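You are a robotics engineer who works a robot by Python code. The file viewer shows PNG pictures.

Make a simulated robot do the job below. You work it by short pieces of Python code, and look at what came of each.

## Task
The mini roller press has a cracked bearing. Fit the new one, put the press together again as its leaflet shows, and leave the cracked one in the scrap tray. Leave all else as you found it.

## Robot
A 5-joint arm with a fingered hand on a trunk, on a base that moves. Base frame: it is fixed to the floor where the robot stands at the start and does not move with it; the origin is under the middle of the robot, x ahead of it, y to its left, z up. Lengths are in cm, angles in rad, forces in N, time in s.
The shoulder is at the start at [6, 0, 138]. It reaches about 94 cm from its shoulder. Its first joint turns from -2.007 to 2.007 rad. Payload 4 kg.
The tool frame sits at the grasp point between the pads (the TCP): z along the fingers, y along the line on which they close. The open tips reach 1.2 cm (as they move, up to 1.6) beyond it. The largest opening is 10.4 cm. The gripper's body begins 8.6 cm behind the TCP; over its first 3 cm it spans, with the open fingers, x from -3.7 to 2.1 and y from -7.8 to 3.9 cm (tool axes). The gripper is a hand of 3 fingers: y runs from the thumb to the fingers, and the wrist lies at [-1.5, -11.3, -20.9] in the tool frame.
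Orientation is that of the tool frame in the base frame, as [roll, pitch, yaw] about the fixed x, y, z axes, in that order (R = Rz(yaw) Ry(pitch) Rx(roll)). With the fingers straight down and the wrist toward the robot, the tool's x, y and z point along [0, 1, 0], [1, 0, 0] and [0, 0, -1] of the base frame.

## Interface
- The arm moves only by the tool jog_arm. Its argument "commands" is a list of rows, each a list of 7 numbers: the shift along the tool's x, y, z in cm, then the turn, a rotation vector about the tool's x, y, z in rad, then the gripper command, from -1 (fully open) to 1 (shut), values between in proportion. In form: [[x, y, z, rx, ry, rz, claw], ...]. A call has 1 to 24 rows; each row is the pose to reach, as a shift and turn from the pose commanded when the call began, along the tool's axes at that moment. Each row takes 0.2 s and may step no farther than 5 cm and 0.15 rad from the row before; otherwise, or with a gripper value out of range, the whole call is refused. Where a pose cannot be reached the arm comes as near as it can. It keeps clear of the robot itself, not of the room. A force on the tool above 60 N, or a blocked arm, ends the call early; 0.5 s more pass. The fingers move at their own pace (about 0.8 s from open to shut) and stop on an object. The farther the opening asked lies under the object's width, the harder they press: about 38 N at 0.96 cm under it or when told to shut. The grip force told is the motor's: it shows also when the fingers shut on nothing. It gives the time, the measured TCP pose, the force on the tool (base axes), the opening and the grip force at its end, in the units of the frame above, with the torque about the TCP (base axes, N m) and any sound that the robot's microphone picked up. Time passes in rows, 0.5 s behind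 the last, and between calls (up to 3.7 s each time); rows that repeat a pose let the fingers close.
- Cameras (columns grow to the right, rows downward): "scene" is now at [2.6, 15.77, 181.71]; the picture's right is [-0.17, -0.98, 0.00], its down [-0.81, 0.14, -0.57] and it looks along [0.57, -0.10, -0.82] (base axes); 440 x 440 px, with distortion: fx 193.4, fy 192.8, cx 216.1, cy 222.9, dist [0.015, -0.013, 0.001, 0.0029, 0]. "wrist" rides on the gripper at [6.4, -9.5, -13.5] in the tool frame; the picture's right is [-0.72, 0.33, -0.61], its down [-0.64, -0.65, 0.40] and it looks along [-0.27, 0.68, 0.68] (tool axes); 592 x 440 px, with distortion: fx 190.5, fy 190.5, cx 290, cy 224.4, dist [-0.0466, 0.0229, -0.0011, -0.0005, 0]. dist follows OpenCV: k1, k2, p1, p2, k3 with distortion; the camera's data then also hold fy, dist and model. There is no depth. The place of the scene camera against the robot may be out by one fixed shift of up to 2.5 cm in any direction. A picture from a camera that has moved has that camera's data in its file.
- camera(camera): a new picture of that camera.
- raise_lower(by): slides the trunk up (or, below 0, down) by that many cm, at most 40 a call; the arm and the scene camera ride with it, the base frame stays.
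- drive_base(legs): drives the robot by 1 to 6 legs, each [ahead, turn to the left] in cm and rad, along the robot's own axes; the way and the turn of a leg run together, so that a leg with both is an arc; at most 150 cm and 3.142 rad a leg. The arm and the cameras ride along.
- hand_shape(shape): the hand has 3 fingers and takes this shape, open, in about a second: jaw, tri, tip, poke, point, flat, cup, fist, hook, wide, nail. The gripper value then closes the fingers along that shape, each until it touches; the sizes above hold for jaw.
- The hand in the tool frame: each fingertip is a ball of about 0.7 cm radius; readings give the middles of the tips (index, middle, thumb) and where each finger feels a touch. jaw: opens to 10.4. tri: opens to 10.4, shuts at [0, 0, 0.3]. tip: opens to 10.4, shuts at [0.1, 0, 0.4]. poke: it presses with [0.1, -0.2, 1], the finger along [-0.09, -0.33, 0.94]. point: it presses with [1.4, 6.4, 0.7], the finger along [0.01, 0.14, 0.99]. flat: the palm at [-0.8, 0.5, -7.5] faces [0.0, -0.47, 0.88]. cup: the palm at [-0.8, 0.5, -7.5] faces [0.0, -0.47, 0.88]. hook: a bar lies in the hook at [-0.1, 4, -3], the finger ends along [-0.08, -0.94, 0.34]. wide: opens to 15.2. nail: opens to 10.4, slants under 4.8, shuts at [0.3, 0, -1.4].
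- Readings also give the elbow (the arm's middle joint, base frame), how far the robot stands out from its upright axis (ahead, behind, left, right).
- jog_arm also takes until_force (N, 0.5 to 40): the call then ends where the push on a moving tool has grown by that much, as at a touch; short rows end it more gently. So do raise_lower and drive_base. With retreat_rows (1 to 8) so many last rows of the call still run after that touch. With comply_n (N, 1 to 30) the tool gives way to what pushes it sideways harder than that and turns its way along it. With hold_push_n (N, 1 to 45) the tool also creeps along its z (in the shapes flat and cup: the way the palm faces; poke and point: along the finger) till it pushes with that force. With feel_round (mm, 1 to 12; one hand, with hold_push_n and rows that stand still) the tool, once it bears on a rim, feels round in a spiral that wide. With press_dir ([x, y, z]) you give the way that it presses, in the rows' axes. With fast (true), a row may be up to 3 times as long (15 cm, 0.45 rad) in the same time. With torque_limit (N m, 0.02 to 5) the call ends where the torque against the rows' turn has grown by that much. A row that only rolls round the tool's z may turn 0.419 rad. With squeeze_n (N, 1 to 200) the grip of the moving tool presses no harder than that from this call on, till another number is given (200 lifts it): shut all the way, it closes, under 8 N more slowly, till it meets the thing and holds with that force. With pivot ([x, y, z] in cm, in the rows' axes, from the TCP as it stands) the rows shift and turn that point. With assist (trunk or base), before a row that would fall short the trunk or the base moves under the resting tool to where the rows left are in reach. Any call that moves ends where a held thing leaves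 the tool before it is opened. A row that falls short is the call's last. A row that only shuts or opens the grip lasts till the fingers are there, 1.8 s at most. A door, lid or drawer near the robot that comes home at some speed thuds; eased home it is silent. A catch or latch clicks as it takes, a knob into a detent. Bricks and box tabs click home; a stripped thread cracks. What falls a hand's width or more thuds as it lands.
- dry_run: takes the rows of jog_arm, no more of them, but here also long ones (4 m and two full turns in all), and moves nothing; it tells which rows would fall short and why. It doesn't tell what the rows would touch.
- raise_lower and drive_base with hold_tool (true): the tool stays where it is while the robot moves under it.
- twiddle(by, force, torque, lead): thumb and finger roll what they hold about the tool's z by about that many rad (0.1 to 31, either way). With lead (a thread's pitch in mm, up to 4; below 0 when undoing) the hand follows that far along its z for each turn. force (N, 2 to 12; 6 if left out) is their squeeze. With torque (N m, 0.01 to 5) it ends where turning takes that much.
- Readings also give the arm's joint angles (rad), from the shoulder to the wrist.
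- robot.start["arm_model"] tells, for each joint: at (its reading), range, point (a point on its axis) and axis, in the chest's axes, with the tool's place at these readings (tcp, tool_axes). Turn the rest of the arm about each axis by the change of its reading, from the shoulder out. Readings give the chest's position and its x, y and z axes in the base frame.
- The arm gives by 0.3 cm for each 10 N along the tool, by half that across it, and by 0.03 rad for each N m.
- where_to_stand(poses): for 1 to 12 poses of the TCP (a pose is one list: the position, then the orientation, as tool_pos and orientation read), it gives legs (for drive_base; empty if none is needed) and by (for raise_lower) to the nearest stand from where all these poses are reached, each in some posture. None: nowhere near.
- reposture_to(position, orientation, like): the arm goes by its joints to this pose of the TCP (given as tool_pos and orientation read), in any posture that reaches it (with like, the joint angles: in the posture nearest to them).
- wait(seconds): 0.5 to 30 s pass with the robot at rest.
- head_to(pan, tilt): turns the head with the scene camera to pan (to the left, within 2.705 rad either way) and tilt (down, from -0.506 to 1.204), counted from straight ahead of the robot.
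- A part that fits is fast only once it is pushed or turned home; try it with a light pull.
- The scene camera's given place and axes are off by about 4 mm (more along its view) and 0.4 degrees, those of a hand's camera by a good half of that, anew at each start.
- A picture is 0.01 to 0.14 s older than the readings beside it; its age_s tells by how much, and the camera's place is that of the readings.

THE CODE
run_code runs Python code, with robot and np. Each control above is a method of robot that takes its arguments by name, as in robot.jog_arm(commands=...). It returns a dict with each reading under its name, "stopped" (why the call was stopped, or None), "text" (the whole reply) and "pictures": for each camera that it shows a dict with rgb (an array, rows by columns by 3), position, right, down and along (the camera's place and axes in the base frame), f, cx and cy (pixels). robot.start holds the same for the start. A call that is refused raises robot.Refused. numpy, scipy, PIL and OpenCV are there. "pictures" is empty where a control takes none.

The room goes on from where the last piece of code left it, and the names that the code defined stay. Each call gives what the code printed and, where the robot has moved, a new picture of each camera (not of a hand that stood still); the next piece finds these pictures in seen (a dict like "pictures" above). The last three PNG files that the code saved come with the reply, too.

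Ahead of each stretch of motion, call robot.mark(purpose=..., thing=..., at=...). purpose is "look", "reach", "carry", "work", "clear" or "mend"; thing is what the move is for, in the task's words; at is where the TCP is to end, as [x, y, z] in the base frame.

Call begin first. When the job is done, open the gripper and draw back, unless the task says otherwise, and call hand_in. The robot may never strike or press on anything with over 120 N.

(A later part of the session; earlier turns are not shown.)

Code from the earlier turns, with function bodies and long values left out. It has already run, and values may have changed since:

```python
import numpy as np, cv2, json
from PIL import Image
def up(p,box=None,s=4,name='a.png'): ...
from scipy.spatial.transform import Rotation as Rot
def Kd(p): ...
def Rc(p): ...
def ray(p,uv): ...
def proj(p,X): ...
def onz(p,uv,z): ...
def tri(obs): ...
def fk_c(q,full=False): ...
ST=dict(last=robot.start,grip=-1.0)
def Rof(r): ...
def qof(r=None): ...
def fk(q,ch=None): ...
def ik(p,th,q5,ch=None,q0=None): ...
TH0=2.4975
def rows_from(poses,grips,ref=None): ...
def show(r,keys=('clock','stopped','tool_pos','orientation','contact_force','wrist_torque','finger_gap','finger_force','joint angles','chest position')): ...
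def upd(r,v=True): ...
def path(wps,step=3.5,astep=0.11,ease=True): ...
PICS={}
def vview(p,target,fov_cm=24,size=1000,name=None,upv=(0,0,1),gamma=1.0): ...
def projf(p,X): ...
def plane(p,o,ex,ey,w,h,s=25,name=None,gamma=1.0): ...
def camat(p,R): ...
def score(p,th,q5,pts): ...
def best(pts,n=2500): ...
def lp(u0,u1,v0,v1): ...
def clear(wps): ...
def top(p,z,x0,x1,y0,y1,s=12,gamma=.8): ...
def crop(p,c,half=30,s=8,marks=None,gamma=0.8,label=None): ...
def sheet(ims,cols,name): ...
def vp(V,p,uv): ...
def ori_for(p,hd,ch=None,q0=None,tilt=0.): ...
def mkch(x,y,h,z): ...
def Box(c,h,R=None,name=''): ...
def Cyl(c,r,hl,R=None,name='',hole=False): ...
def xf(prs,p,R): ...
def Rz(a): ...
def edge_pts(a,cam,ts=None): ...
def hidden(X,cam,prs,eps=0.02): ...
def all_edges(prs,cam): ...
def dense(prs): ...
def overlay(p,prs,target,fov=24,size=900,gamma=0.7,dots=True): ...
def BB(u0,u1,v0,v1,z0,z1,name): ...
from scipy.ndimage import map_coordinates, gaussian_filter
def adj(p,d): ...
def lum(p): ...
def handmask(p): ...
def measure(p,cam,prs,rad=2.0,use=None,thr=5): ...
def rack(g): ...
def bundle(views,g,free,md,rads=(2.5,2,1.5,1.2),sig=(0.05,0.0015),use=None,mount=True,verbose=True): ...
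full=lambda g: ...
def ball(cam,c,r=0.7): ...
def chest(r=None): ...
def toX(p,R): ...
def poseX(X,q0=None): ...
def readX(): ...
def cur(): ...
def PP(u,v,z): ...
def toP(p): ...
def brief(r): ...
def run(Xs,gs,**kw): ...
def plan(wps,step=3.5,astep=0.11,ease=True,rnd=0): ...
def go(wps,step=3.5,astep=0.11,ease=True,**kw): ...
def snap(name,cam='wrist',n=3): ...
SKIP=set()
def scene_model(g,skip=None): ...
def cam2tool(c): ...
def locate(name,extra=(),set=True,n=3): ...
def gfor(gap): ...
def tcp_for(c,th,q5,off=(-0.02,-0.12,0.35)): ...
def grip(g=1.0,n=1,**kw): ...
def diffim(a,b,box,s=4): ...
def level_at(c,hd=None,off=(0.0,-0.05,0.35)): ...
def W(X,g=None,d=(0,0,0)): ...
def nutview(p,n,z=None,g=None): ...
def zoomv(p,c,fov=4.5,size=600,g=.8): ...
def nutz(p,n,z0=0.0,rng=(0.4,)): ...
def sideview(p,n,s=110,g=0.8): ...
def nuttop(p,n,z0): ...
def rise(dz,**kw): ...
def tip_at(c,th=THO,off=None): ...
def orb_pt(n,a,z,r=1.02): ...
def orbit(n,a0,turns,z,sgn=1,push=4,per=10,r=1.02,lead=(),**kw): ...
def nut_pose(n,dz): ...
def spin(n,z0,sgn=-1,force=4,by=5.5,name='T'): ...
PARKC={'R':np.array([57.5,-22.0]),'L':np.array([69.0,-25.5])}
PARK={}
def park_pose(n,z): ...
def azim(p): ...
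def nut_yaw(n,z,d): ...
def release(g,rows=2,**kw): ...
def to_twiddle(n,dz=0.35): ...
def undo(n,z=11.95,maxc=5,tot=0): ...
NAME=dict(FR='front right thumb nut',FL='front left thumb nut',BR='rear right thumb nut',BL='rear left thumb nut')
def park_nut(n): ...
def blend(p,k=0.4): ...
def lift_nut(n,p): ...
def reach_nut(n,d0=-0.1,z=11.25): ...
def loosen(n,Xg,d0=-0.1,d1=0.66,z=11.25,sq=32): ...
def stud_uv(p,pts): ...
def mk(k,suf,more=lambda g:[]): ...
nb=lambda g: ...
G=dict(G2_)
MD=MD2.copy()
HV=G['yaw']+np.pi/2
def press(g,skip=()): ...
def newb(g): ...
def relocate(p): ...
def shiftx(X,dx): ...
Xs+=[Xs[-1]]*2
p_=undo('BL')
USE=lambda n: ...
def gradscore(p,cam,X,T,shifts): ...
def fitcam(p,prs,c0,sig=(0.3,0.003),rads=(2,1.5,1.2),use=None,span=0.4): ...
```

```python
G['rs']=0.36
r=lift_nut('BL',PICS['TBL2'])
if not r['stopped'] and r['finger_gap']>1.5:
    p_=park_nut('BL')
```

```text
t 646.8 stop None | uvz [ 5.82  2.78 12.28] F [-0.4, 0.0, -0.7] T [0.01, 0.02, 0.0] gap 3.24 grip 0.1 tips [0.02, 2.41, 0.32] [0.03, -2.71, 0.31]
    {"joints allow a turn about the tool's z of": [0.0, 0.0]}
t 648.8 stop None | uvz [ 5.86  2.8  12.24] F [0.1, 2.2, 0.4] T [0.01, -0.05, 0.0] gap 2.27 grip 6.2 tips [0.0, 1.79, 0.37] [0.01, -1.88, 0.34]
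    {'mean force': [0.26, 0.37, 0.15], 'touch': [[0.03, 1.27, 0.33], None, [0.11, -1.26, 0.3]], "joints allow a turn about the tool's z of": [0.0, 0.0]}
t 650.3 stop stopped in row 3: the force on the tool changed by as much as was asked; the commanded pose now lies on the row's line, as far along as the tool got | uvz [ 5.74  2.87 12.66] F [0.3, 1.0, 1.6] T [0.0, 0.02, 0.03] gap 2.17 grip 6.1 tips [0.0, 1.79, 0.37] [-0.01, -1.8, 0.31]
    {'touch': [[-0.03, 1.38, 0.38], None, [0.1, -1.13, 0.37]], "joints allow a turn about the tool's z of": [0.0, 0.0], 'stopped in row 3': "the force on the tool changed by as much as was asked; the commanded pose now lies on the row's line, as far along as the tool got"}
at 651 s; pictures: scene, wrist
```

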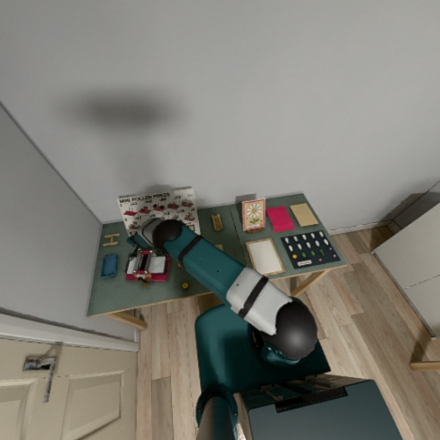

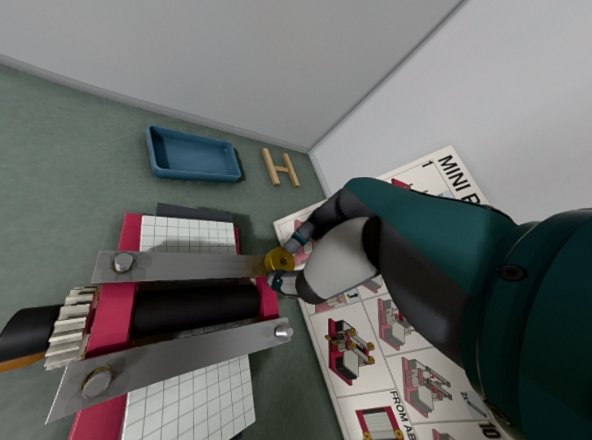

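```python
p_=locate('H3',n=1,set=False);print(nuttop(p_,'BL',12.4));blend(p_,0.7)
robot.mark(purpose='work',thing=NAME['BL'],at=list(map(float,nut_pose('BL',0.7)[:3])))
X=ST['X'];Xn=nut_pose('BL',0.7)
r=run([X,X,(X+Xn)/2,Xn],[0.33]*4)
z,r,p_=spin('BL',12.5,by=3.0,name='TBL3')
r=lift_nut('BL',p_)
if not r['stopped'] and r['finger_gap']>1.5:
    p_=park_nut('BL')
```

```text
locate n 329 med 0.34 uvz [ 5.65  2.79 12.64] vs plan [-0.08 -0.08 -0.02] [-1.04  0.65] vs reading [-0.08 -0.08 -0.02] cam corr [-0.09 -0.05 -0.01] [-1.82  4.99  1.27]
12.54
t 657.3 stop None | uvz [ 5.75  2.92 12.  ] F [0.5, 0.2, 0.2] T [0.02, -0.01, -0.01] gap 3.49 grip 0.1 tips [0.0, 2.44, 0.35] [0.0, -2.53, 0.3]
    {"joints allow a turn about the tool's z of": [0.0, 0.0]}
t 672.4 rolled -2.967 6 None gap 2.67 top 12.56 tool [ 5.66  2.92 12.06]
t 672.8 stop None | uvz [ 5.64  2.85 12.03] F [-1.2, 0.5, 0.0] T [0.0, 0.01, 0.01] gap 3.4 grip 0.1 tips [0.01, 2.41, 0.41] [0.0, -2.53, 0.3]
    {"joints allow a turn about the tool's z of": [0.0, 0.0]}
t 673.9 stop None | uvz [ 5.63  2.85 12.01] F [-0.5, 0.2, 0.5] T [0.02, 0.01, -0.02] gap 2.6 grip 5.9 tips [0.0, 1.78, 0.36] [-0.03, -2.0, 0.28]
    {'mean force': [-0.25, -0.01, -0.04], 'touch': [[0.09, 1.34, 0.34], None, [-0.25, -1.45, 0.27]], "joints allow a turn about the tool's z of": [0.0, 0.0]}
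t 675.5 stop None | uvz [ 5.81  2.74 13.64] F [-0.4, 1.0, 0.1] T [0.01, 0.01, 0.0] gap 2.42 grip 5.7 tips [0.13, 1.91, 0.44] [-0.06, -1.9, 0.24]
    {'touch': [[0.11, 1.45, 0.42], None, [-0.09, -1.47, 0.39]], "joints allow a turn about the tool's z of": [0.0, 0.0]}
t 679.1 stop None | uvz [ 12.81 -20.79   1.68] F [-0.2, -0.4, -0.1] T [-0.01, 0.02, 0.01] gap 2.28 grip 6.2 tips [0.1, 1.79, 0.36] [0.0, -1.87, 0.32]
    {'touch': [[0.1, 1.44, 0.45], None, [-0.1, -1.4, 0.29]], "joints allow a turn about the tool's z of": [0.0, 0.0]}
t 680.7 stop stopped in row 5: the force on the tool changed by as much as was asked; the commanded pose now lies on the row's line, as far along as the tool got | uvz [ 13.09 -20.65   1.07] F [1.5, -0.5, 1.0] T [-0.03, -0.03, -0.01] gap 2.28 grip 6.0 tips [0.1, 1.79, 0.36] [-0.01, -1.99, 0.24]
    {'touch': [[0.21, 1.4, 0.45], None, [-0.05, -1.44, 0.24]], "joints allow a turn about the tool's z of": [0.0, 0.0], 'stopped in row 5': "the force on the tool changed by as much as was asked; the commanded pose now lies on the row's line, as far along as the tool got"}
t 682.6 stop None | uvz [ 13.08 -20.66   1.05] F [0.5, 0.9, -0.5] T [-0.01, 0.05, 0.02] gap 3.87 grip 0.0 tips [-0.02, 2.6, 0.39] [-0.07, -2.73, 0.33]
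    {'mean force': [-0.17, -0.03, 0.62], "joints allow a turn about the tool's z of": [0.0, 0.0]}
at 683 s; pictures: scene, wrist
```

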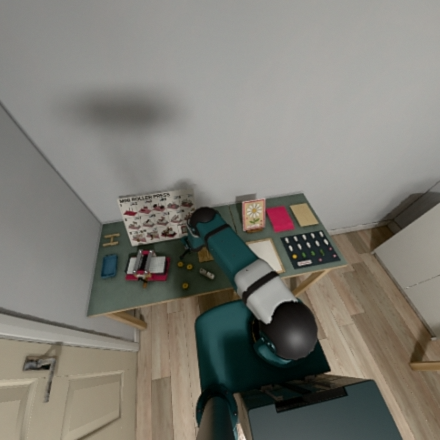

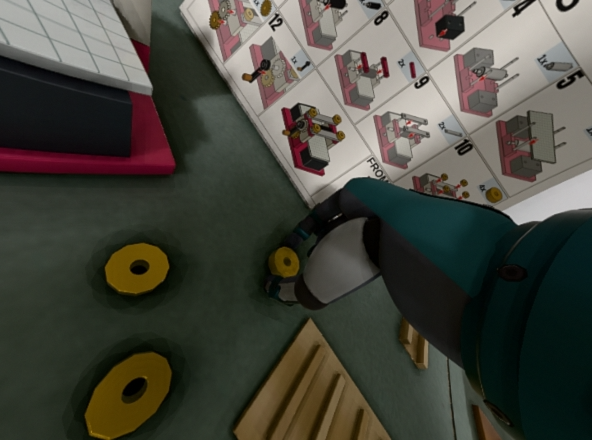

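```python
def fit_rigid(p,cam,part,p0,R0,others=(),dof=(0,1,5),rads=(2.5,1.8,1.3),sig=(0.4,0.05),span=0.0,use=None,verbose=True,pivot=None):
    """pose of a rigid part (list of primitives in its own frame); dof of (x,y,z,rx,ry,rz), in the world's axes"""
    part=dense(part)
    for a in part: a['name']='@'+a['name']
    others=list(others);use=use or (lambda n:n.startswith('@'));x=np.zeros(6);dof=list(dof)
    pose=lambda x:(p0+x[:3],Rot.from_rotvec(x[3:]).as_matrix()@R0)
    if span:
        prs=xf(part,p0,R0)+others;X,T,I=all_edges(prs,cam['position']);v=~hidden(X,cam['position'],prs)&np.array([use(a['name']) for a in prs])[I]
        g=np.arange(-span,span+.01,0.1);S=np.array([[a,b,0] for a in g for b in g]);x[:3]=S[(gradscore(p,cam,X[v],T[v],S)-0.1*(S**2).sum(1)).argmax()]
    pri=np.array([sig[0]]*3+[sig[1]]*3)[dof] if len(sig)==2 else np.array(sig)[dof]
    for rad in rads:
        pp,RR=pose(x);prs=xf(part,pp,RR)+others;idx,q,n,w,I=measure(p,cam,prs,rad,use);L=(all_edges(prs,cam['position'])[0][idx]-pp)@RR
        def res(x): pp,RR=pose(x);return ((projf(cam,L@RR.T+pp)-q)*n).sum(1)*w
        for it in range(4):
            r=res(x);J=np.array([(res(x+1e-4*np.eye(6)[k])-r)/1e-4 for k in dof]).T;W_=1/(1+(r/0.5)**2)/0.6**2
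            Hs=J.T@(J*W_[:,None])+np.diag(1/pri**2);x[dof]+=np.linalg.solve(Hs,-J.T@(W_*r)-x[dof]/pri**2)
    if verbose: print('fit n',len(r),'med %.2f'%np.median(np.abs(res(x))),'d',x[:3],np.degrees(x[3:]),'sd',np.sqrt(np.diag(np.linalg.inv(Hs))).round(3))
    return pose(x)
NUTM=[Cyl([0,0,0.7],1.36,0.7,name='nut'),Cyl([0,0,0.7],0.43,0.7,name='hole',hole=True)]
ZTAB=80.2
NP={}
for n in ('FR','FL','BR','BL'):
    p=PICS['PBL'] if n!='FR' else PICS['PFL'];NP[n]=fit_rigid(p,adj(p,MD),NUTM,np.r_[PARK[n],ZTAB],np.eye(3),dof=(0,1),span=0.6)[0];print(n,NP[n],PARK[n])
ZB=(G['z3']+G['z4'])/2
XBAR={m:level_at(PP(0,t*G['sv'],ZB+0.08)) for t,m in ((-1,'R'),(1,'L'))}
GB=0.46
robot.mark(purpose='reach',thing='right tie bar',at=list(map(float,XBAR['R'][:3])))
p0=ST['X'][:3].copy();Xb=XBAR['R']
r=go([(p0+[0,0,2.5],TH0,0,0.25),(p0+[-1,5,12],TH0-0.05,-0.25,0.3),W(Xb,GB,(-1.5,-3,4.5)),W(Xb,GB,(0,0,2.0))],step=[1.5,3.5,3.5,2])
p_=locate('BR0',n=2,set=False);blend(p_)
Image.fromarray(overlay(p_['cam'],scene_model(G),PP(0,-2,9),20,1000)).save('a.png')
```

```text
fit n 48 med 0.33 d [-0.28 -0.15  0.  ] [0. 0. 0.] sd [0.   0.01]
FR [ 53.23 -18.81  80.2 ] [ 53.51 -18.66]
fit n 54 med 0.37 d [-0.06 -0.15  0.  ] [0. 0. 0.] sd [0.01 0.01]
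FL [ 65.57 -21.69  80.2 ] [ 65.63 -21.54]
fit n 50 med 0.28 d [ 0.04 -0.16  0.  ] [0. 0. 0.] sd [0.01 0.01]
BR [ 61.53 -25.5   80.2 ] [ 61.49 -25.34]
fit n 41 med 0.25 d [-0.05 -0.11  0.  ] [0. 0. 0.] sd [0.02 0.01]
BL [ 72.32 -29.58  80.2 ] [ 72.37 -29.46]
Traceback (most recent call last):
  File "code72", line 30, in <module>
    r=go([(p0+[0,0,2.5],TH0,0,0.25),(p0+[-1,5,12],TH0-0.05,-0.25,0.3),W(Xb,GB,(-1.5,-3,4.5)),W(Xb,GB,(0,0,2.0))],step=[1.5,3.5,3.5,2])
  File "code20", line 49, in go
    Y=plan(wps,step,astep,ease);return run(Y[:,:5],Y[:,5],**kw)
                                       ~~~^^^^^^^^^^^^^^^^^^^^^
  File "code20", line 36, in run
    r=upd(robot.jog_arm(commands=rows_from(poses[i:i+m],gs[i:i+m],poseX(ST['X'])),**kw),False);j=min(i+m,len(Xs))-1;ST['grip']=float(gs[j])
          ~~~~~~~~~~~~~^^^^^^^^^^^^^^^^^^^^^^^^^^^^^^^^^^^^^^^^^^^^^^^^^^^^^^^^^^^^^^^^
Refused: row 7 steps farther than a row can; nothing moved
at 683 s; pictures: scene, wrist
```

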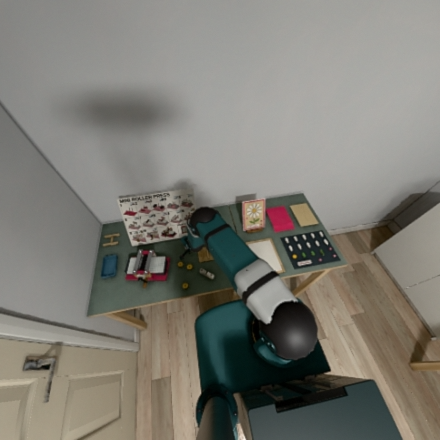

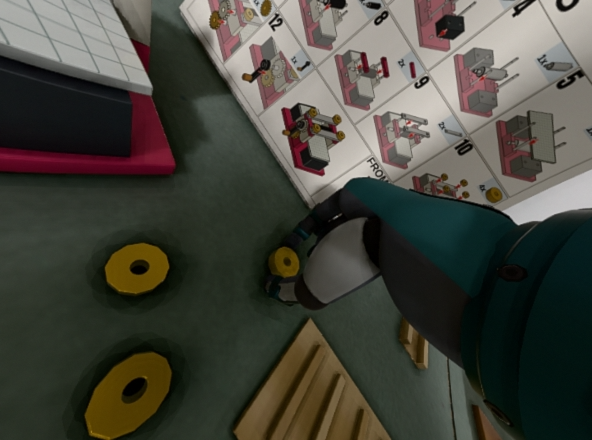

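```python
def plan(wps,step=3.5,astep=0.12,ease=True):
    X=[np.r_[ST['X'],ST['grip']]]
    for w in wps: X.append(np.r_[w[0],w[1],w[2],w[3] if len(w)>3 else X[-1][5]])
    X=np.array(X);d=np.diff(X,axis=0);stp=np.broadcast_to(step,len(d));Rs=[poseX(x[:5])[1] for x in X]
    ang=np.array([Rot.from_matrix(a.T@b).magnitude() for a,b in zip(Rs[:-1],Rs[1:])])
    L=np.maximum(np.linalg.norm(d[:,:3],axis=1)/stp,ang/astep)+1e-6
    s=np.r_[0,np.cumsum(L)];n=max(1,int(np.ceil(s[-1]*(1.15 if ease else 1)-1e-3)));t=np.linspace(0,1,n+1)[1:]
    if ease and n>3: t=0.7*t+0.3*(0.5-0.5*np.cos(np.pi*t))
    return np.array([np.interp(t*s[-1],s,X[:,k]) for k in range(6)]).T
def go(wps,step=3.5,astep=0.12,ease=True,**kw):
    Y=plan(wps,step,astep,ease);return run(Y[:,:5],Y[:,5],**kw)
r=go([(p0+[0,0,2.5],TH0,0,0.25),(p0+[-1,5,12],TH0-0.05,-0.25,0.3),W(Xb,GB,(-1.5,-3,4.5)),W(Xb,GB,(0,0,2.0))],step=[1.5,3.5,3.5,2])
p_=locate('BR0',n=2,set=False);blend(p_)
Image.fromarray(overlay(p_['cam'],scene_model(G),PP(0,-2,9),20,1000)).save('a.png')
```

```text
t 686.0 stop None | uvz [-0.31 -2.73 12.33] F [-1.4, 0.5, 0.4] T [-0.03, -0.01, 0.03] gap 3.04 grip 0.1 tips [0.02, 2.12, 0.4] [-0.05, -2.21, 0.27]
    {"joints allow a turn about the tool's z of": [0.0, 0.0]}
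locate n 412 med 0.31 uvz [-0.34 -2.8  12.24] vs plan [-0.11 -0.   -0.17] [-4.47  3.93] vs reading [-0.02 -0.07 -0.09] cam corr [-0.18  0.12 -0.08] [4.45 4.6  4.01]
at 686 s; pictures: scene, wrist, a.png
```

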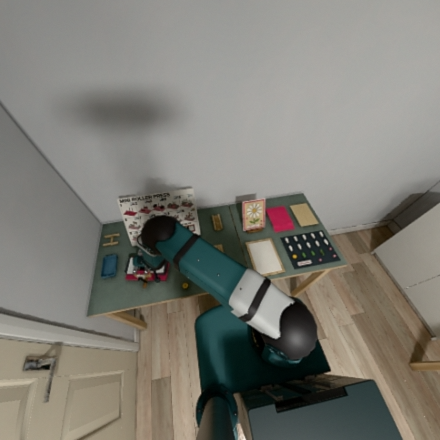

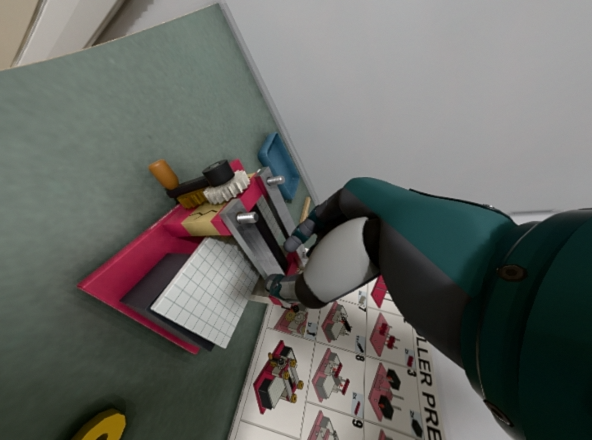

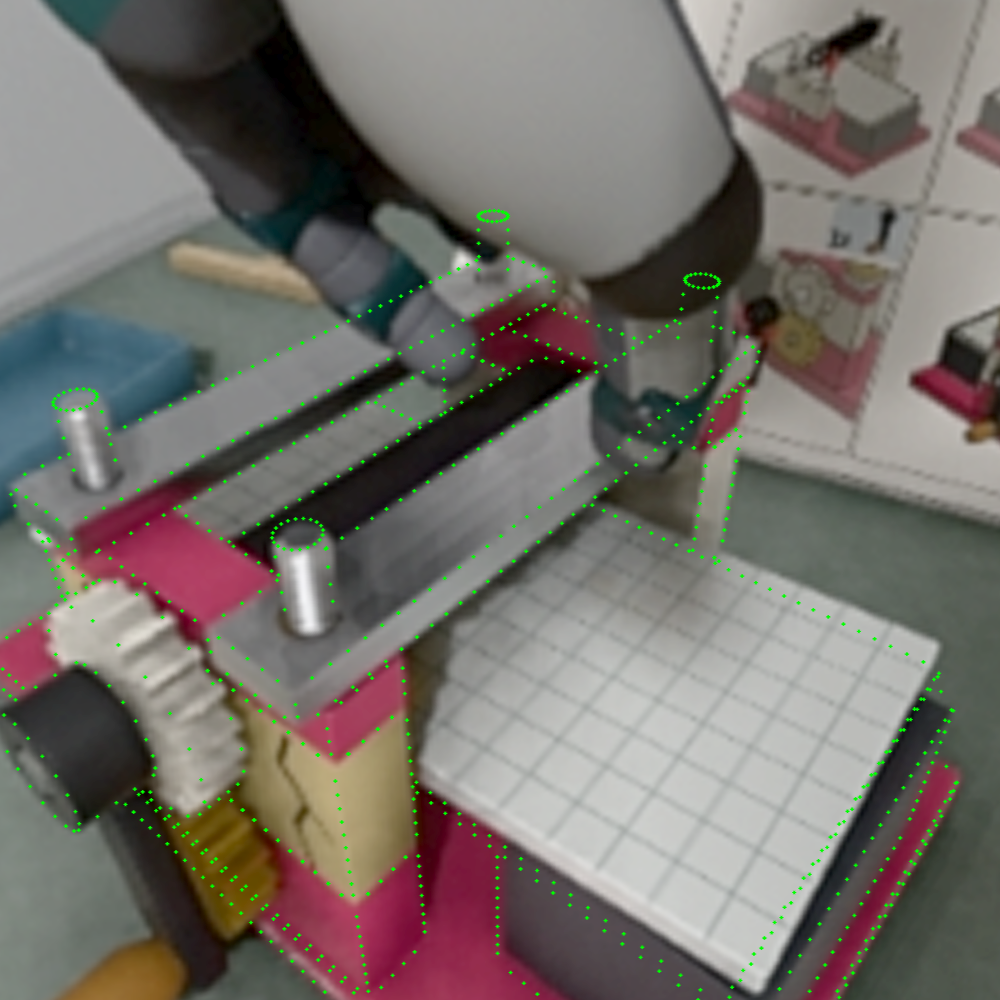

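```python
r=go([W(Xb,0.5)],step=0.8)
r=grip(1.0,squeeze_n=9)
p_=locate('BR1',n=2,set=False)
robot.mark(purpose='carry',thing='right tie bar',at=[*map(float,PARKC['R']),82.3])
r=go([W(Xb,1,(0,0,2.9))],step=0.5,until_force=8)
SKIP.add('barR')
p_=locate('BR2',n=2,set=False)
sheet([overlay(PICS[k]['cam'],scene_model(G),PP(0,-2,10),18,750) for k in ('BR1','BR2')],2,'a.png')
```

```text
t 687.0 stop None | uvz [-0.19 -2.9  10.41] F [0.1, -0.4, 0.7] T [0.0, 0.0, 0.01] gap 2.84 grip 0.2 tips [-0.01, 1.98, 0.34] [-0.02, -2.05, 0.2]
    {'touch': [[0.36, 2.05, 1.2], None, None], "joints allow a turn about the tool's z of": [0.0, 0.0]}
t 688.6 stop None | uvz [-0.17 -2.91 10.39] F [0.6, -0.3, 0.2] T [0.01, 0.02, -0.03] gap 1.59 grip 8.6 tips [0.07, 1.43, 0.41] [-0.06, -1.63, 0.34]
    {'mean force': [-0.32, -0.28, 0.38], 'touch': [[0.13, 0.97, 0.41], None, [-0.09, -1.02, 0.33]], "joints allow a turn about the tool's z of": [0.0, 0.0]}
locate n 364 med 0.33 uvz [-0.3  -2.82 10.32] vs plan [-0.13  0.02 -0.14] [-5.36  3.65] vs reading [-0.12  0.09 -0.07] cam corr [-0.22  0.05  0.07] [3.91 4.1  2.4 ]
t 691.9 stop None | uvz [-0.19 -2.84 13.34] F [3.9, -4.2, -3.5] T [0.01, -0.03, 0.04] gap 1.48 grip 9.0 tips [0.09, 1.57, 0.37] [0.04, -1.5, 0.33]
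    {'touch': [[0.11, 0.99, 0.44], None, [-0.07, -0.99, 0.31]], "joints allow a turn about the tool's z of": [0.0, 0.0]}
locate n 388 med 0.38 uvz [-0.27 -2.78 13.2 ] vs plan [-0.1   0.06 -0.16] [-3.93  3.52] vs reading [-0.08  0.05 -0.14] cam corr [-0.14 -0.05  0.11] [2.19 1.98 3.37]
at 693 s; pictures: scene, wrist, a.png
```

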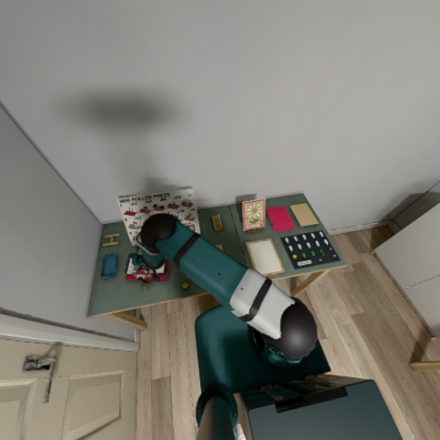

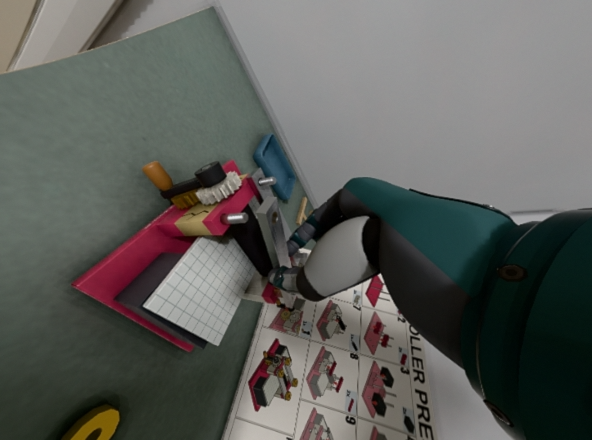

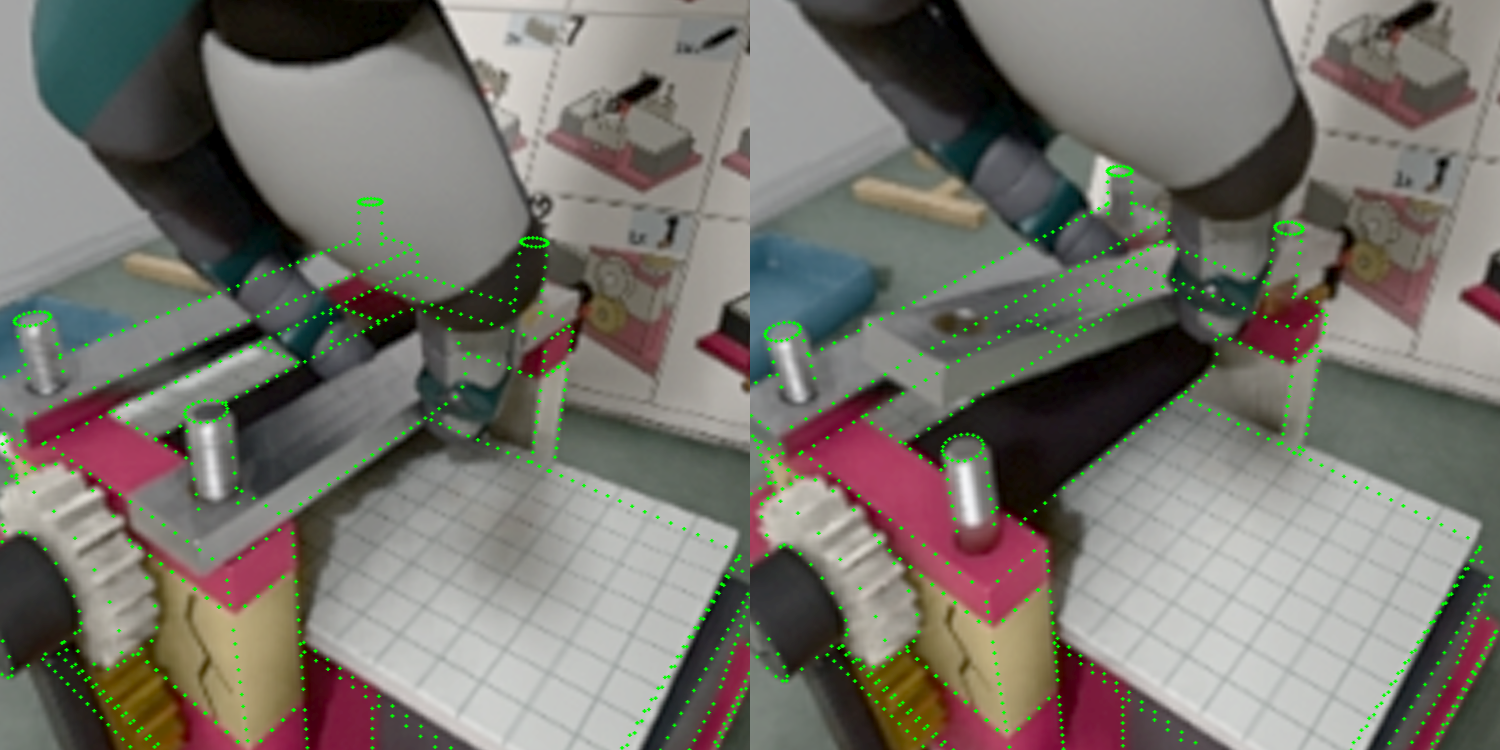

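```python
BARM=[Box([0,0,0],[G['baru'],G['barv'],(G['z4']-G['z3'])/2],name='bar')]+[Cyl([s*G['su'],0,0],0.43,(G['z4']-G['z3'])/2,name='hole',hole=True) for s in (-1,1)]
p_=PICS['BR2'];RP=Rz(G['yaw'])
def rpy(R): return np.degrees(Rot.from_matrix(RP.T@R).as_euler('xyz'))
for tl in (0.12,0.18,0.24):
    pb,Rb=fit_rigid(p_,p_['cam'],BARM,PP(0,-G['sv'],12.92),RP@Rot.from_euler('y',tl).as_matrix(),scene_model(G),dof=range(6),sig=(0.2,0.06),rads=(3,2.5,1.8,1.3))
    print(toP(pb),rpy(Rb),'rear hole',toP(pb+Rb@[G['su'],0,0]))
Image.fromarray(overlay(p_['cam'],scene_model(G)+xf(BARM,pb,Rb),PP(0,-2,12),14,1000)).save('a.png')
```

```text
fit n 49 med 0.35 d [0.03 0.01 0.25] [ 0.7  -1.55 -0.92] sd [0.14 0.04 0.09 0.02 0.01 0.01]
[ 0.02 -2.87 13.17] [ 1.43  5.95 -0.76] rear hole [ 5.57 -2.95 12.59]
fit n 80 med 0.17 d [ 0.12 -0.04 -0.11] [0.14 3.26 0.26] sd [0.1  0.03 0.06 0.01 0.01 0.01]
[ 0.12 -2.87 12.81] [-1.66 13.14 -0.08] rear hole [ 5.56 -2.88 11.54]
fit n 81 med 0.13 d [ 0.16 -0.04 -0.13] [-1.66  0.28  0.23] sd [0.09 0.03 0.06 0.01 0.01 0.01]
[ 0.16 -2.85 12.79] [-1.6  13.1  -0.14] rear hole [ 5.6  -2.86 11.52]
at 693 s; pictures: a.png
```

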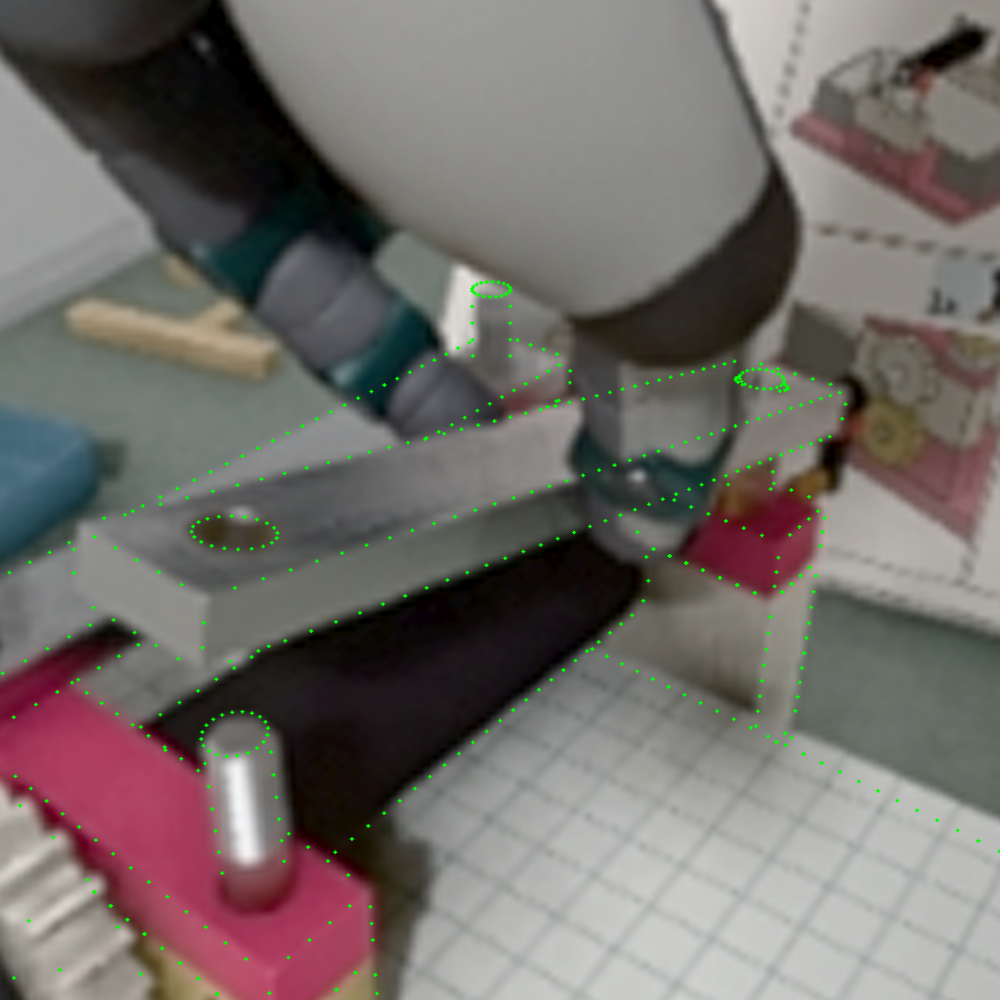

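```python
robot.mark(purpose='mend',thing='right tie bar',at=list(map(float,ST['X'][:3]+[0,0,1])))
t,R=p_['loc'];Lh=R.T@(pb+Rb@[G['su'],0,0]-t)
X0=ST['X'].copy();H0=X0[:3]+poseX(X0)[1]@Lh;U=RP[:,0]
def about(Lh,H,hd):
    """state with the tool point Lh at H and the pinch line level along hd"""
    return level_at(H,hd,off=Lh)
Xs=[about(Lh,H0+U*0.2,HV)]*3
r=run(Xs,[1]*3,squeeze_n=22)
Xs=[about(Lh,H0+U*0.2+[0,0,dz],HV+a) for a,dz in ((0.025,0),(0.05,0.03),(0.075,0.1),(0.1,0.25),(0.1,0.25),(0.1,0.25))]
r=run(Xs,[1]*6)
p_=locate('BR3',n=1,set=False)
def held_guess(p,Lp,LR): t,R=p['loc'];return t+R@Lp,R@LR
Lp,LR=R.T@(pb-t),R.T@Rb
pb,Rb=fit_rigid(p_,p_['cam'],BARM,*held_guess(p_,Lp,LR),scene_model(G),dof=range(6),sig=(0.2,0.06),rads=(3,2.5,1.8,1.3))
print(toP(pb),rpy(Rb),'rear hole',toP(pb+Rb@[G['su'],0,0]))
Image.fromarray(overlay(p_['cam'],scene_model(G)+xf(BARM,pb,Rb),PP(0,-2,12),14,800)).save('a.png')
```

```text
t 695.1 stop None | uvz [-0.18 -2.72 13.43] F [2.2, -0.6, -1.7] T [-0.01, 0.03, 0.0] gap 1.42 grip 22.2 tips [-0.04, 1.38, 0.43] [0.13, -1.4, 0.32]
    {'mean force': [2.43, -1.41, -1.93], 'touch': [[0.0, 1.15, 0.46], None, [0.14, -0.91, 0.23]], "joints allow a turn about the tool's z of": [0.0, 0.0]}
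t 699.3 stop None | uvz [-0.22 -3.51 12.79] F [-0.3, 0.0, -1.5] T [-0.03, 0.0, 0.0] gap 1.42 grip 21.5 tips [0.11, 1.45, 0.4] [0.08, -1.37, 0.33]
    {'mean force': [-0.01, -0.27, -1.41], 'touch': [[0.06, 1.07, 0.4], None, [0.09, -0.94, 0.32]], "joints allow a turn about the tool's z of": [0.0, 0.0]}
locate n 357 med 0.29 uvz [-0.31 -3.48 12.75] vs plan [-0.2  -0.02 -0.08] [-1.31  3.43] vs reading [-0.09  0.03 -0.04] cam corr [-0.18 -0.08  0.02] [0.64 4.29 0.69]
fit n 78 med 0.11 d [-0.06  0.13 -0.03] [-0.46  0.47  0.1 ] sd [0.09 0.03 0.05 0.01 0.01 0.01]
[ 0.05 -3.41 12.38] [-2.32  5.91  5.66] rear hole [ 5.57 -2.87 11.8 ]
at 700 s; pictures: scene, wrist, a.png
```

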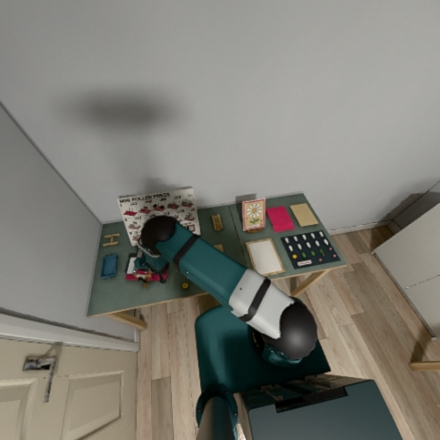

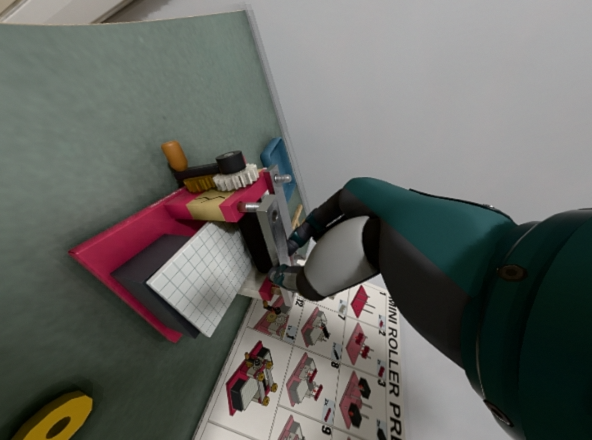

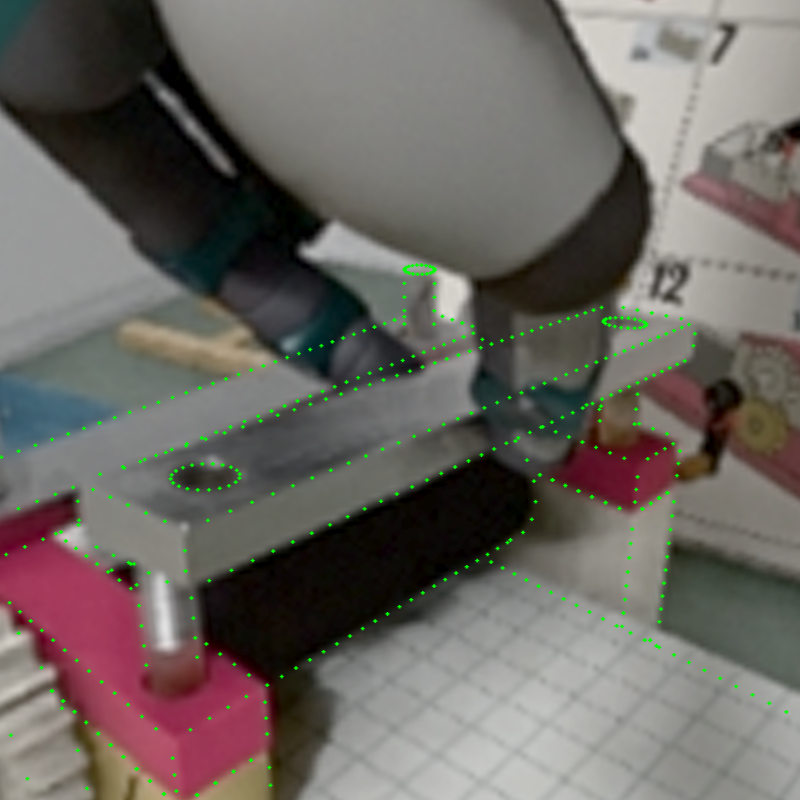

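```python
t,R=p_['loc'];Lp,LR=R.T@(pb-t),R.T@Rb;print(Lp)
def place_X(Xref,c,Lp):
    """state with Xref's pitch and roll that puts the tool point Lp at c"""
    return np.r_[tcp_for(c,Xref[3],Xref[4],Lp),Xref[3],Xref[4]]
BARC={m:np.r_[(NP['F'+m][:2]+NP['B'+m][:2])/2,ZTAB+1.4+0.39] for m in 'RL'}
Xp=place_X(XBAR['R'],BARC['R'],Lp)
robot.mark(purpose='carry',thing='right tie bar',at=list(map(float,Xp[:3])))
X=ST['X'].copy()
r=go([W(X,1,(0,0,1.5))],step=0.4,ease=False)
if abs(r['contact_force'][2])<3.5 and np.hypot(*r['contact_force'][:2])<3:
    r=go([W(X,1,(-0.5,-1,2.6)),W(X,1,(-4,-7,2.6)),W(Xp,1,(0,0,6)),W(Xp,1,(0,0,2.2))],step=[1.5,3,3,1.8])
p_=snap('BR4',n=1);p_['cam']=adj(p_,MD);p_['loc']=cam2tool(p_['cam'])
NUTS=lambda ns:sum([xf(NUTM,NP[n],np.eye(3)) for n in ns],[])
pb,Rb=fit_rigid(p_,p_['cam'],BARM,*held_guess(p_,Lp,LR),dof=range(6),sig=(0.2,0.06),rads=(3,2.5,1.8,1.3));print(pb,np.degrees(Rot.from_matrix(Rb).as_euler('xyz')))
Image.fromarray(overlay(p_['cam'],NUTS(['FR','BR','FL','BL'])+xf(BARM,pb,Rb),BARC['R'],18,900)).save('a.png')
```

```text
[-0.07  0.03  0.52]
t 701.9 stop None | uvz [-0.2  -3.34 14.31] F [-0.1, 0.1, -2.2] T [-0.02, 0.02, 0.01] gap 1.42 grip 22.0 tips [0.11, 1.45, 0.4] [0.08, -1.37, 0.33]
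    {'touch': [[0.17, 1.11, 0.39], None, [0.13, -0.9, 0.26]], "joints allow a turn about the tool's z of": [0.0, 0.0]}
t 704.7 stop None | uvz [ -4.27 -22.65   4.53] F [0.1, 0.0, -1.6] T [-0.04, 0.0, -0.03] gap 1.42 grip 22.0 tips [0.11, 1.45, 0.4] [0.18, -1.44, 0.37]
    {'touch': [[0.08, 1.09, 0.4], None, [0.14, -0.92, 0.2]], "joints allow a turn about the tool's z of": [0.0, 0.0]}
fit n 73 med 0.14 d [ 0.04 -0.01 -0.09] [ 0.56  0.17 -1.71] sd [0.1  0.04 0.07 0.01 0.01 0.01]
[ 57.13 -22.23  84.31] [ -2.44  13.77 -43.61]
at 705 s; pictures: scene, wrist, a.png
```

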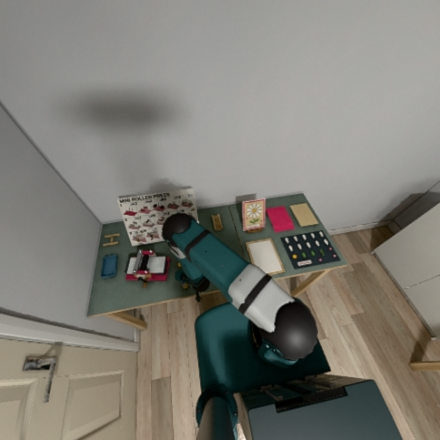

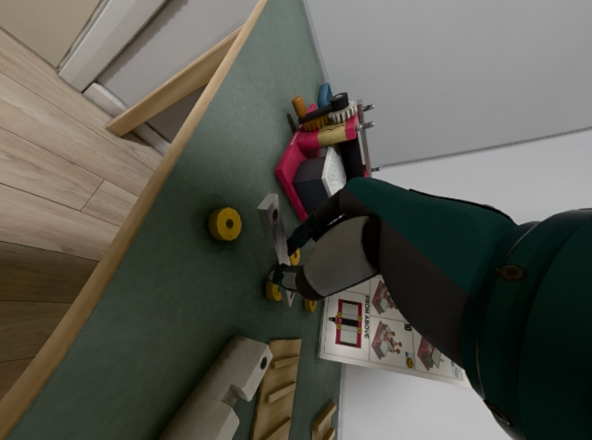

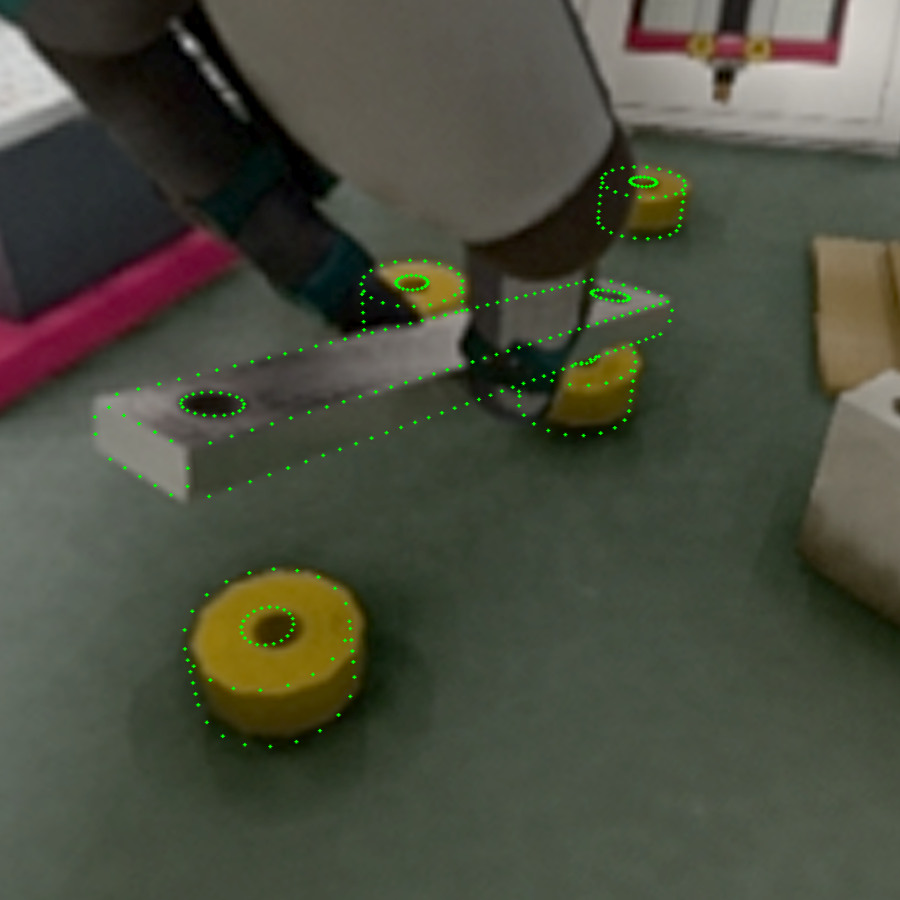

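```python
Xp=Xp+[0.15,0,0,0,0]
r=go([W(Xp,1,(0,0,-0.3))],step=0.4,ease=False,until_force=4.5,squeeze_n=7)
print(r['tool_pos'],Xp)
def look_held(name,M,Lp,LR,others=(),sig=(0.2,0.06),loc=False,n=1,rads=(3,2.5,1.8,1.3)):
    if loc: p=locate(name,n=n,set=False)
    else: p=snap(name,n=n);p['cam']=adj(p,MD);p['loc']=cam2tool(p['cam'])
    pb,Rb=fit_rigid(p,p['cam'],M,*held_guess(p,Lp,LR),others,dof=range(6),sig=sig,rads=rads);t,R=p['loc']
    return p,pb,Rb,R.T@(pb-t),R.T@Rb
LR0=poseX(XBAR['R'])[1].T@RP
p_,pb,Rb,Lp,LR=look_held('BR5',BARM,Lp,LR0);print(pb,np.degrees(Rot.from_matrix(Rb).as_euler('xyz')))
Image.fromarray(overlay(p_['cam'],NUTS(['FR','BR','FL','BL'])+xf(BARM,pb,Rb),BARC['R'],18,900)).save('a.png')
```

```text
t 706.4 stop None | uvz [ -4.05 -22.42   2.13] F [-0.8, -1.0, 1.5] T [0.02, 0.02, -0.03] gap 1.46 grip 7.4 tips [0.01, 1.54, 0.36] [0.13, -1.54, 0.31]
    {'touch': [[0.03, 0.98, 0.41], None, [0.06, -0.99, 0.3]], "joints allow a turn about the tool's z of": [0.0, 0.0]}
[57.21, -21.92, 82.31] [ 57.28 -21.97  82.41   2.35  -0.73]
fit n 77 med 0.19 d [ 0.13 -0.11 -0.06] [ 0.87 -0.77 -2.54] sd [0.11 0.07 0.1  0.02 0.02 0.02]
[ 57.54 -22.22  81.64] [  1.02   0.19 -44.39]
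at 706 s; pictures: scene, wrist, a.png
```

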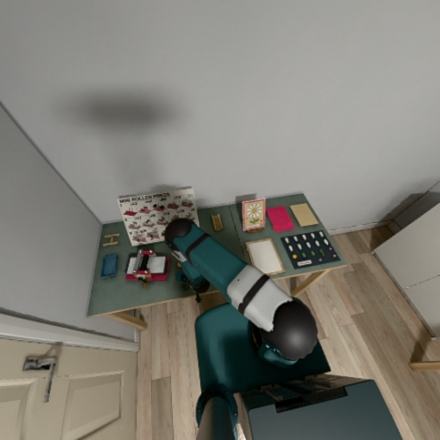

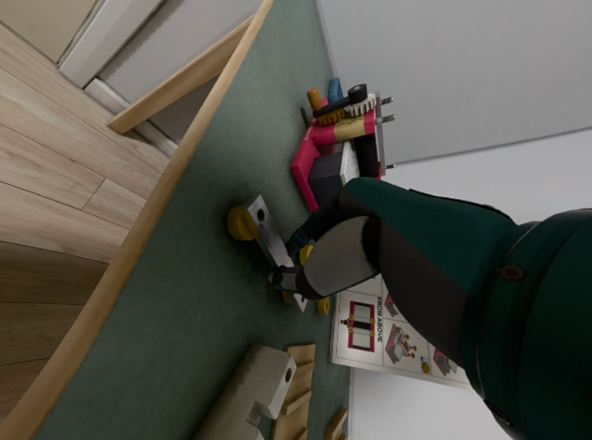

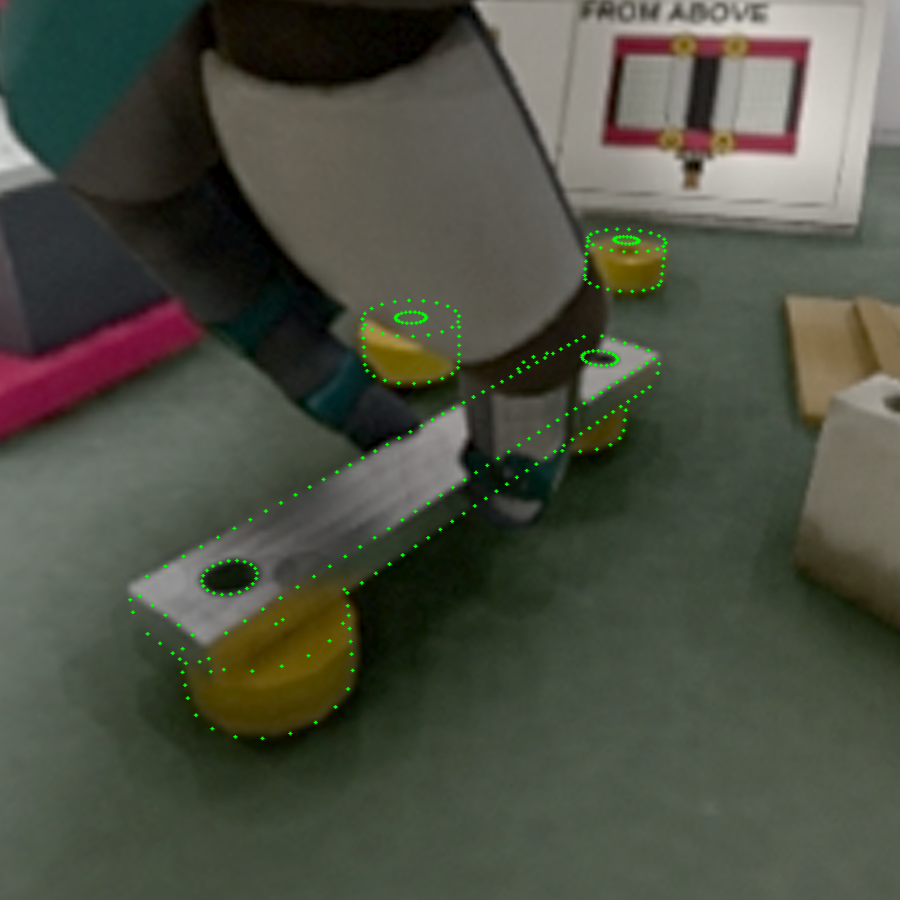

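```python
BARP={'R':(pb.copy(),Rb.copy())};XPB={'R':ST['X'].copy()}
robot.mark(purpose='clear',thing='right tie bar',at=list(map(float,ST['X'][:3]+[0,0,3])))
r=grip(0.42)
Xb=XBAR['L'];X=ST['X'].copy()
robot.mark(purpose='reach',thing='left tie bar',at=list(map(float,Xb[:3])))
r=go([W(X,0.42,(0,0,2.5)),W(X,GB,(2,3,12)),W(Xb,GB,(-2.5,-4.5,4.3)),W(Xb,GB,(0,0,2.0))],step=[1.5,3.5,3.5,2])
p_=locate('BL0',n=2,set=False);blend(p_,0.5)
pb,Rb=fit_rigid(p_,p_['cam'],BARM,PP(0,G['sv'],ZB),RP,scene_model(G,SKIP|{'barL'}),dof=(0,1,5));print(toP(pb),rpy(Rb))
Image.fromarray(overlay(p_['cam'],scene_model(G),PP(0,0,9),20,900)).save('a.png')
```

```text
t 707.7 stop None | uvz [ -3.94 -22.43   1.93] F [0.5, 0.1, 0.2] T [-0.04, 0.01, -0.01] gap 3.03 grip 0.0 tips [0.03, 2.25, 0.42] [0.16, -2.38, 0.33]
    {'mean force': [-0.06, 0.26, 0.64], "joints allow a turn about the tool's z of": [0.0, 0.0]}
t 711.2 stop None | uvz [-0.12  2.81 12.47] F [-0.9, 0.4, 0.6] T [0.01, -0.01, -0.02] gap 2.75 grip 0.0 tips [-0.01, 2.15, 0.38] [0.02, -2.29, 0.3]
    {"joints allow a turn about the tool's z of": [0.0, 0.0]}
locate n 399 med 0.33 uvz [-0.14  2.85 12.49] vs plan [-0.01 -0.05  0.02] [-1.55  5.97] vs reading [-0.02  0.03  0.02] cam corr [-0.02 -0.05 -0.09] [-0.64  2.27  3.68]
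fit n 96 med 0.39 d [-0.03  0.01  0.  ] [0.   0.   0.45] sd [0.01 0.01 0.  ]
[-0.03  2.89 10.07] [0.   0.   0.45]
at 711 s; pictures: scene, wrist, a.png
```

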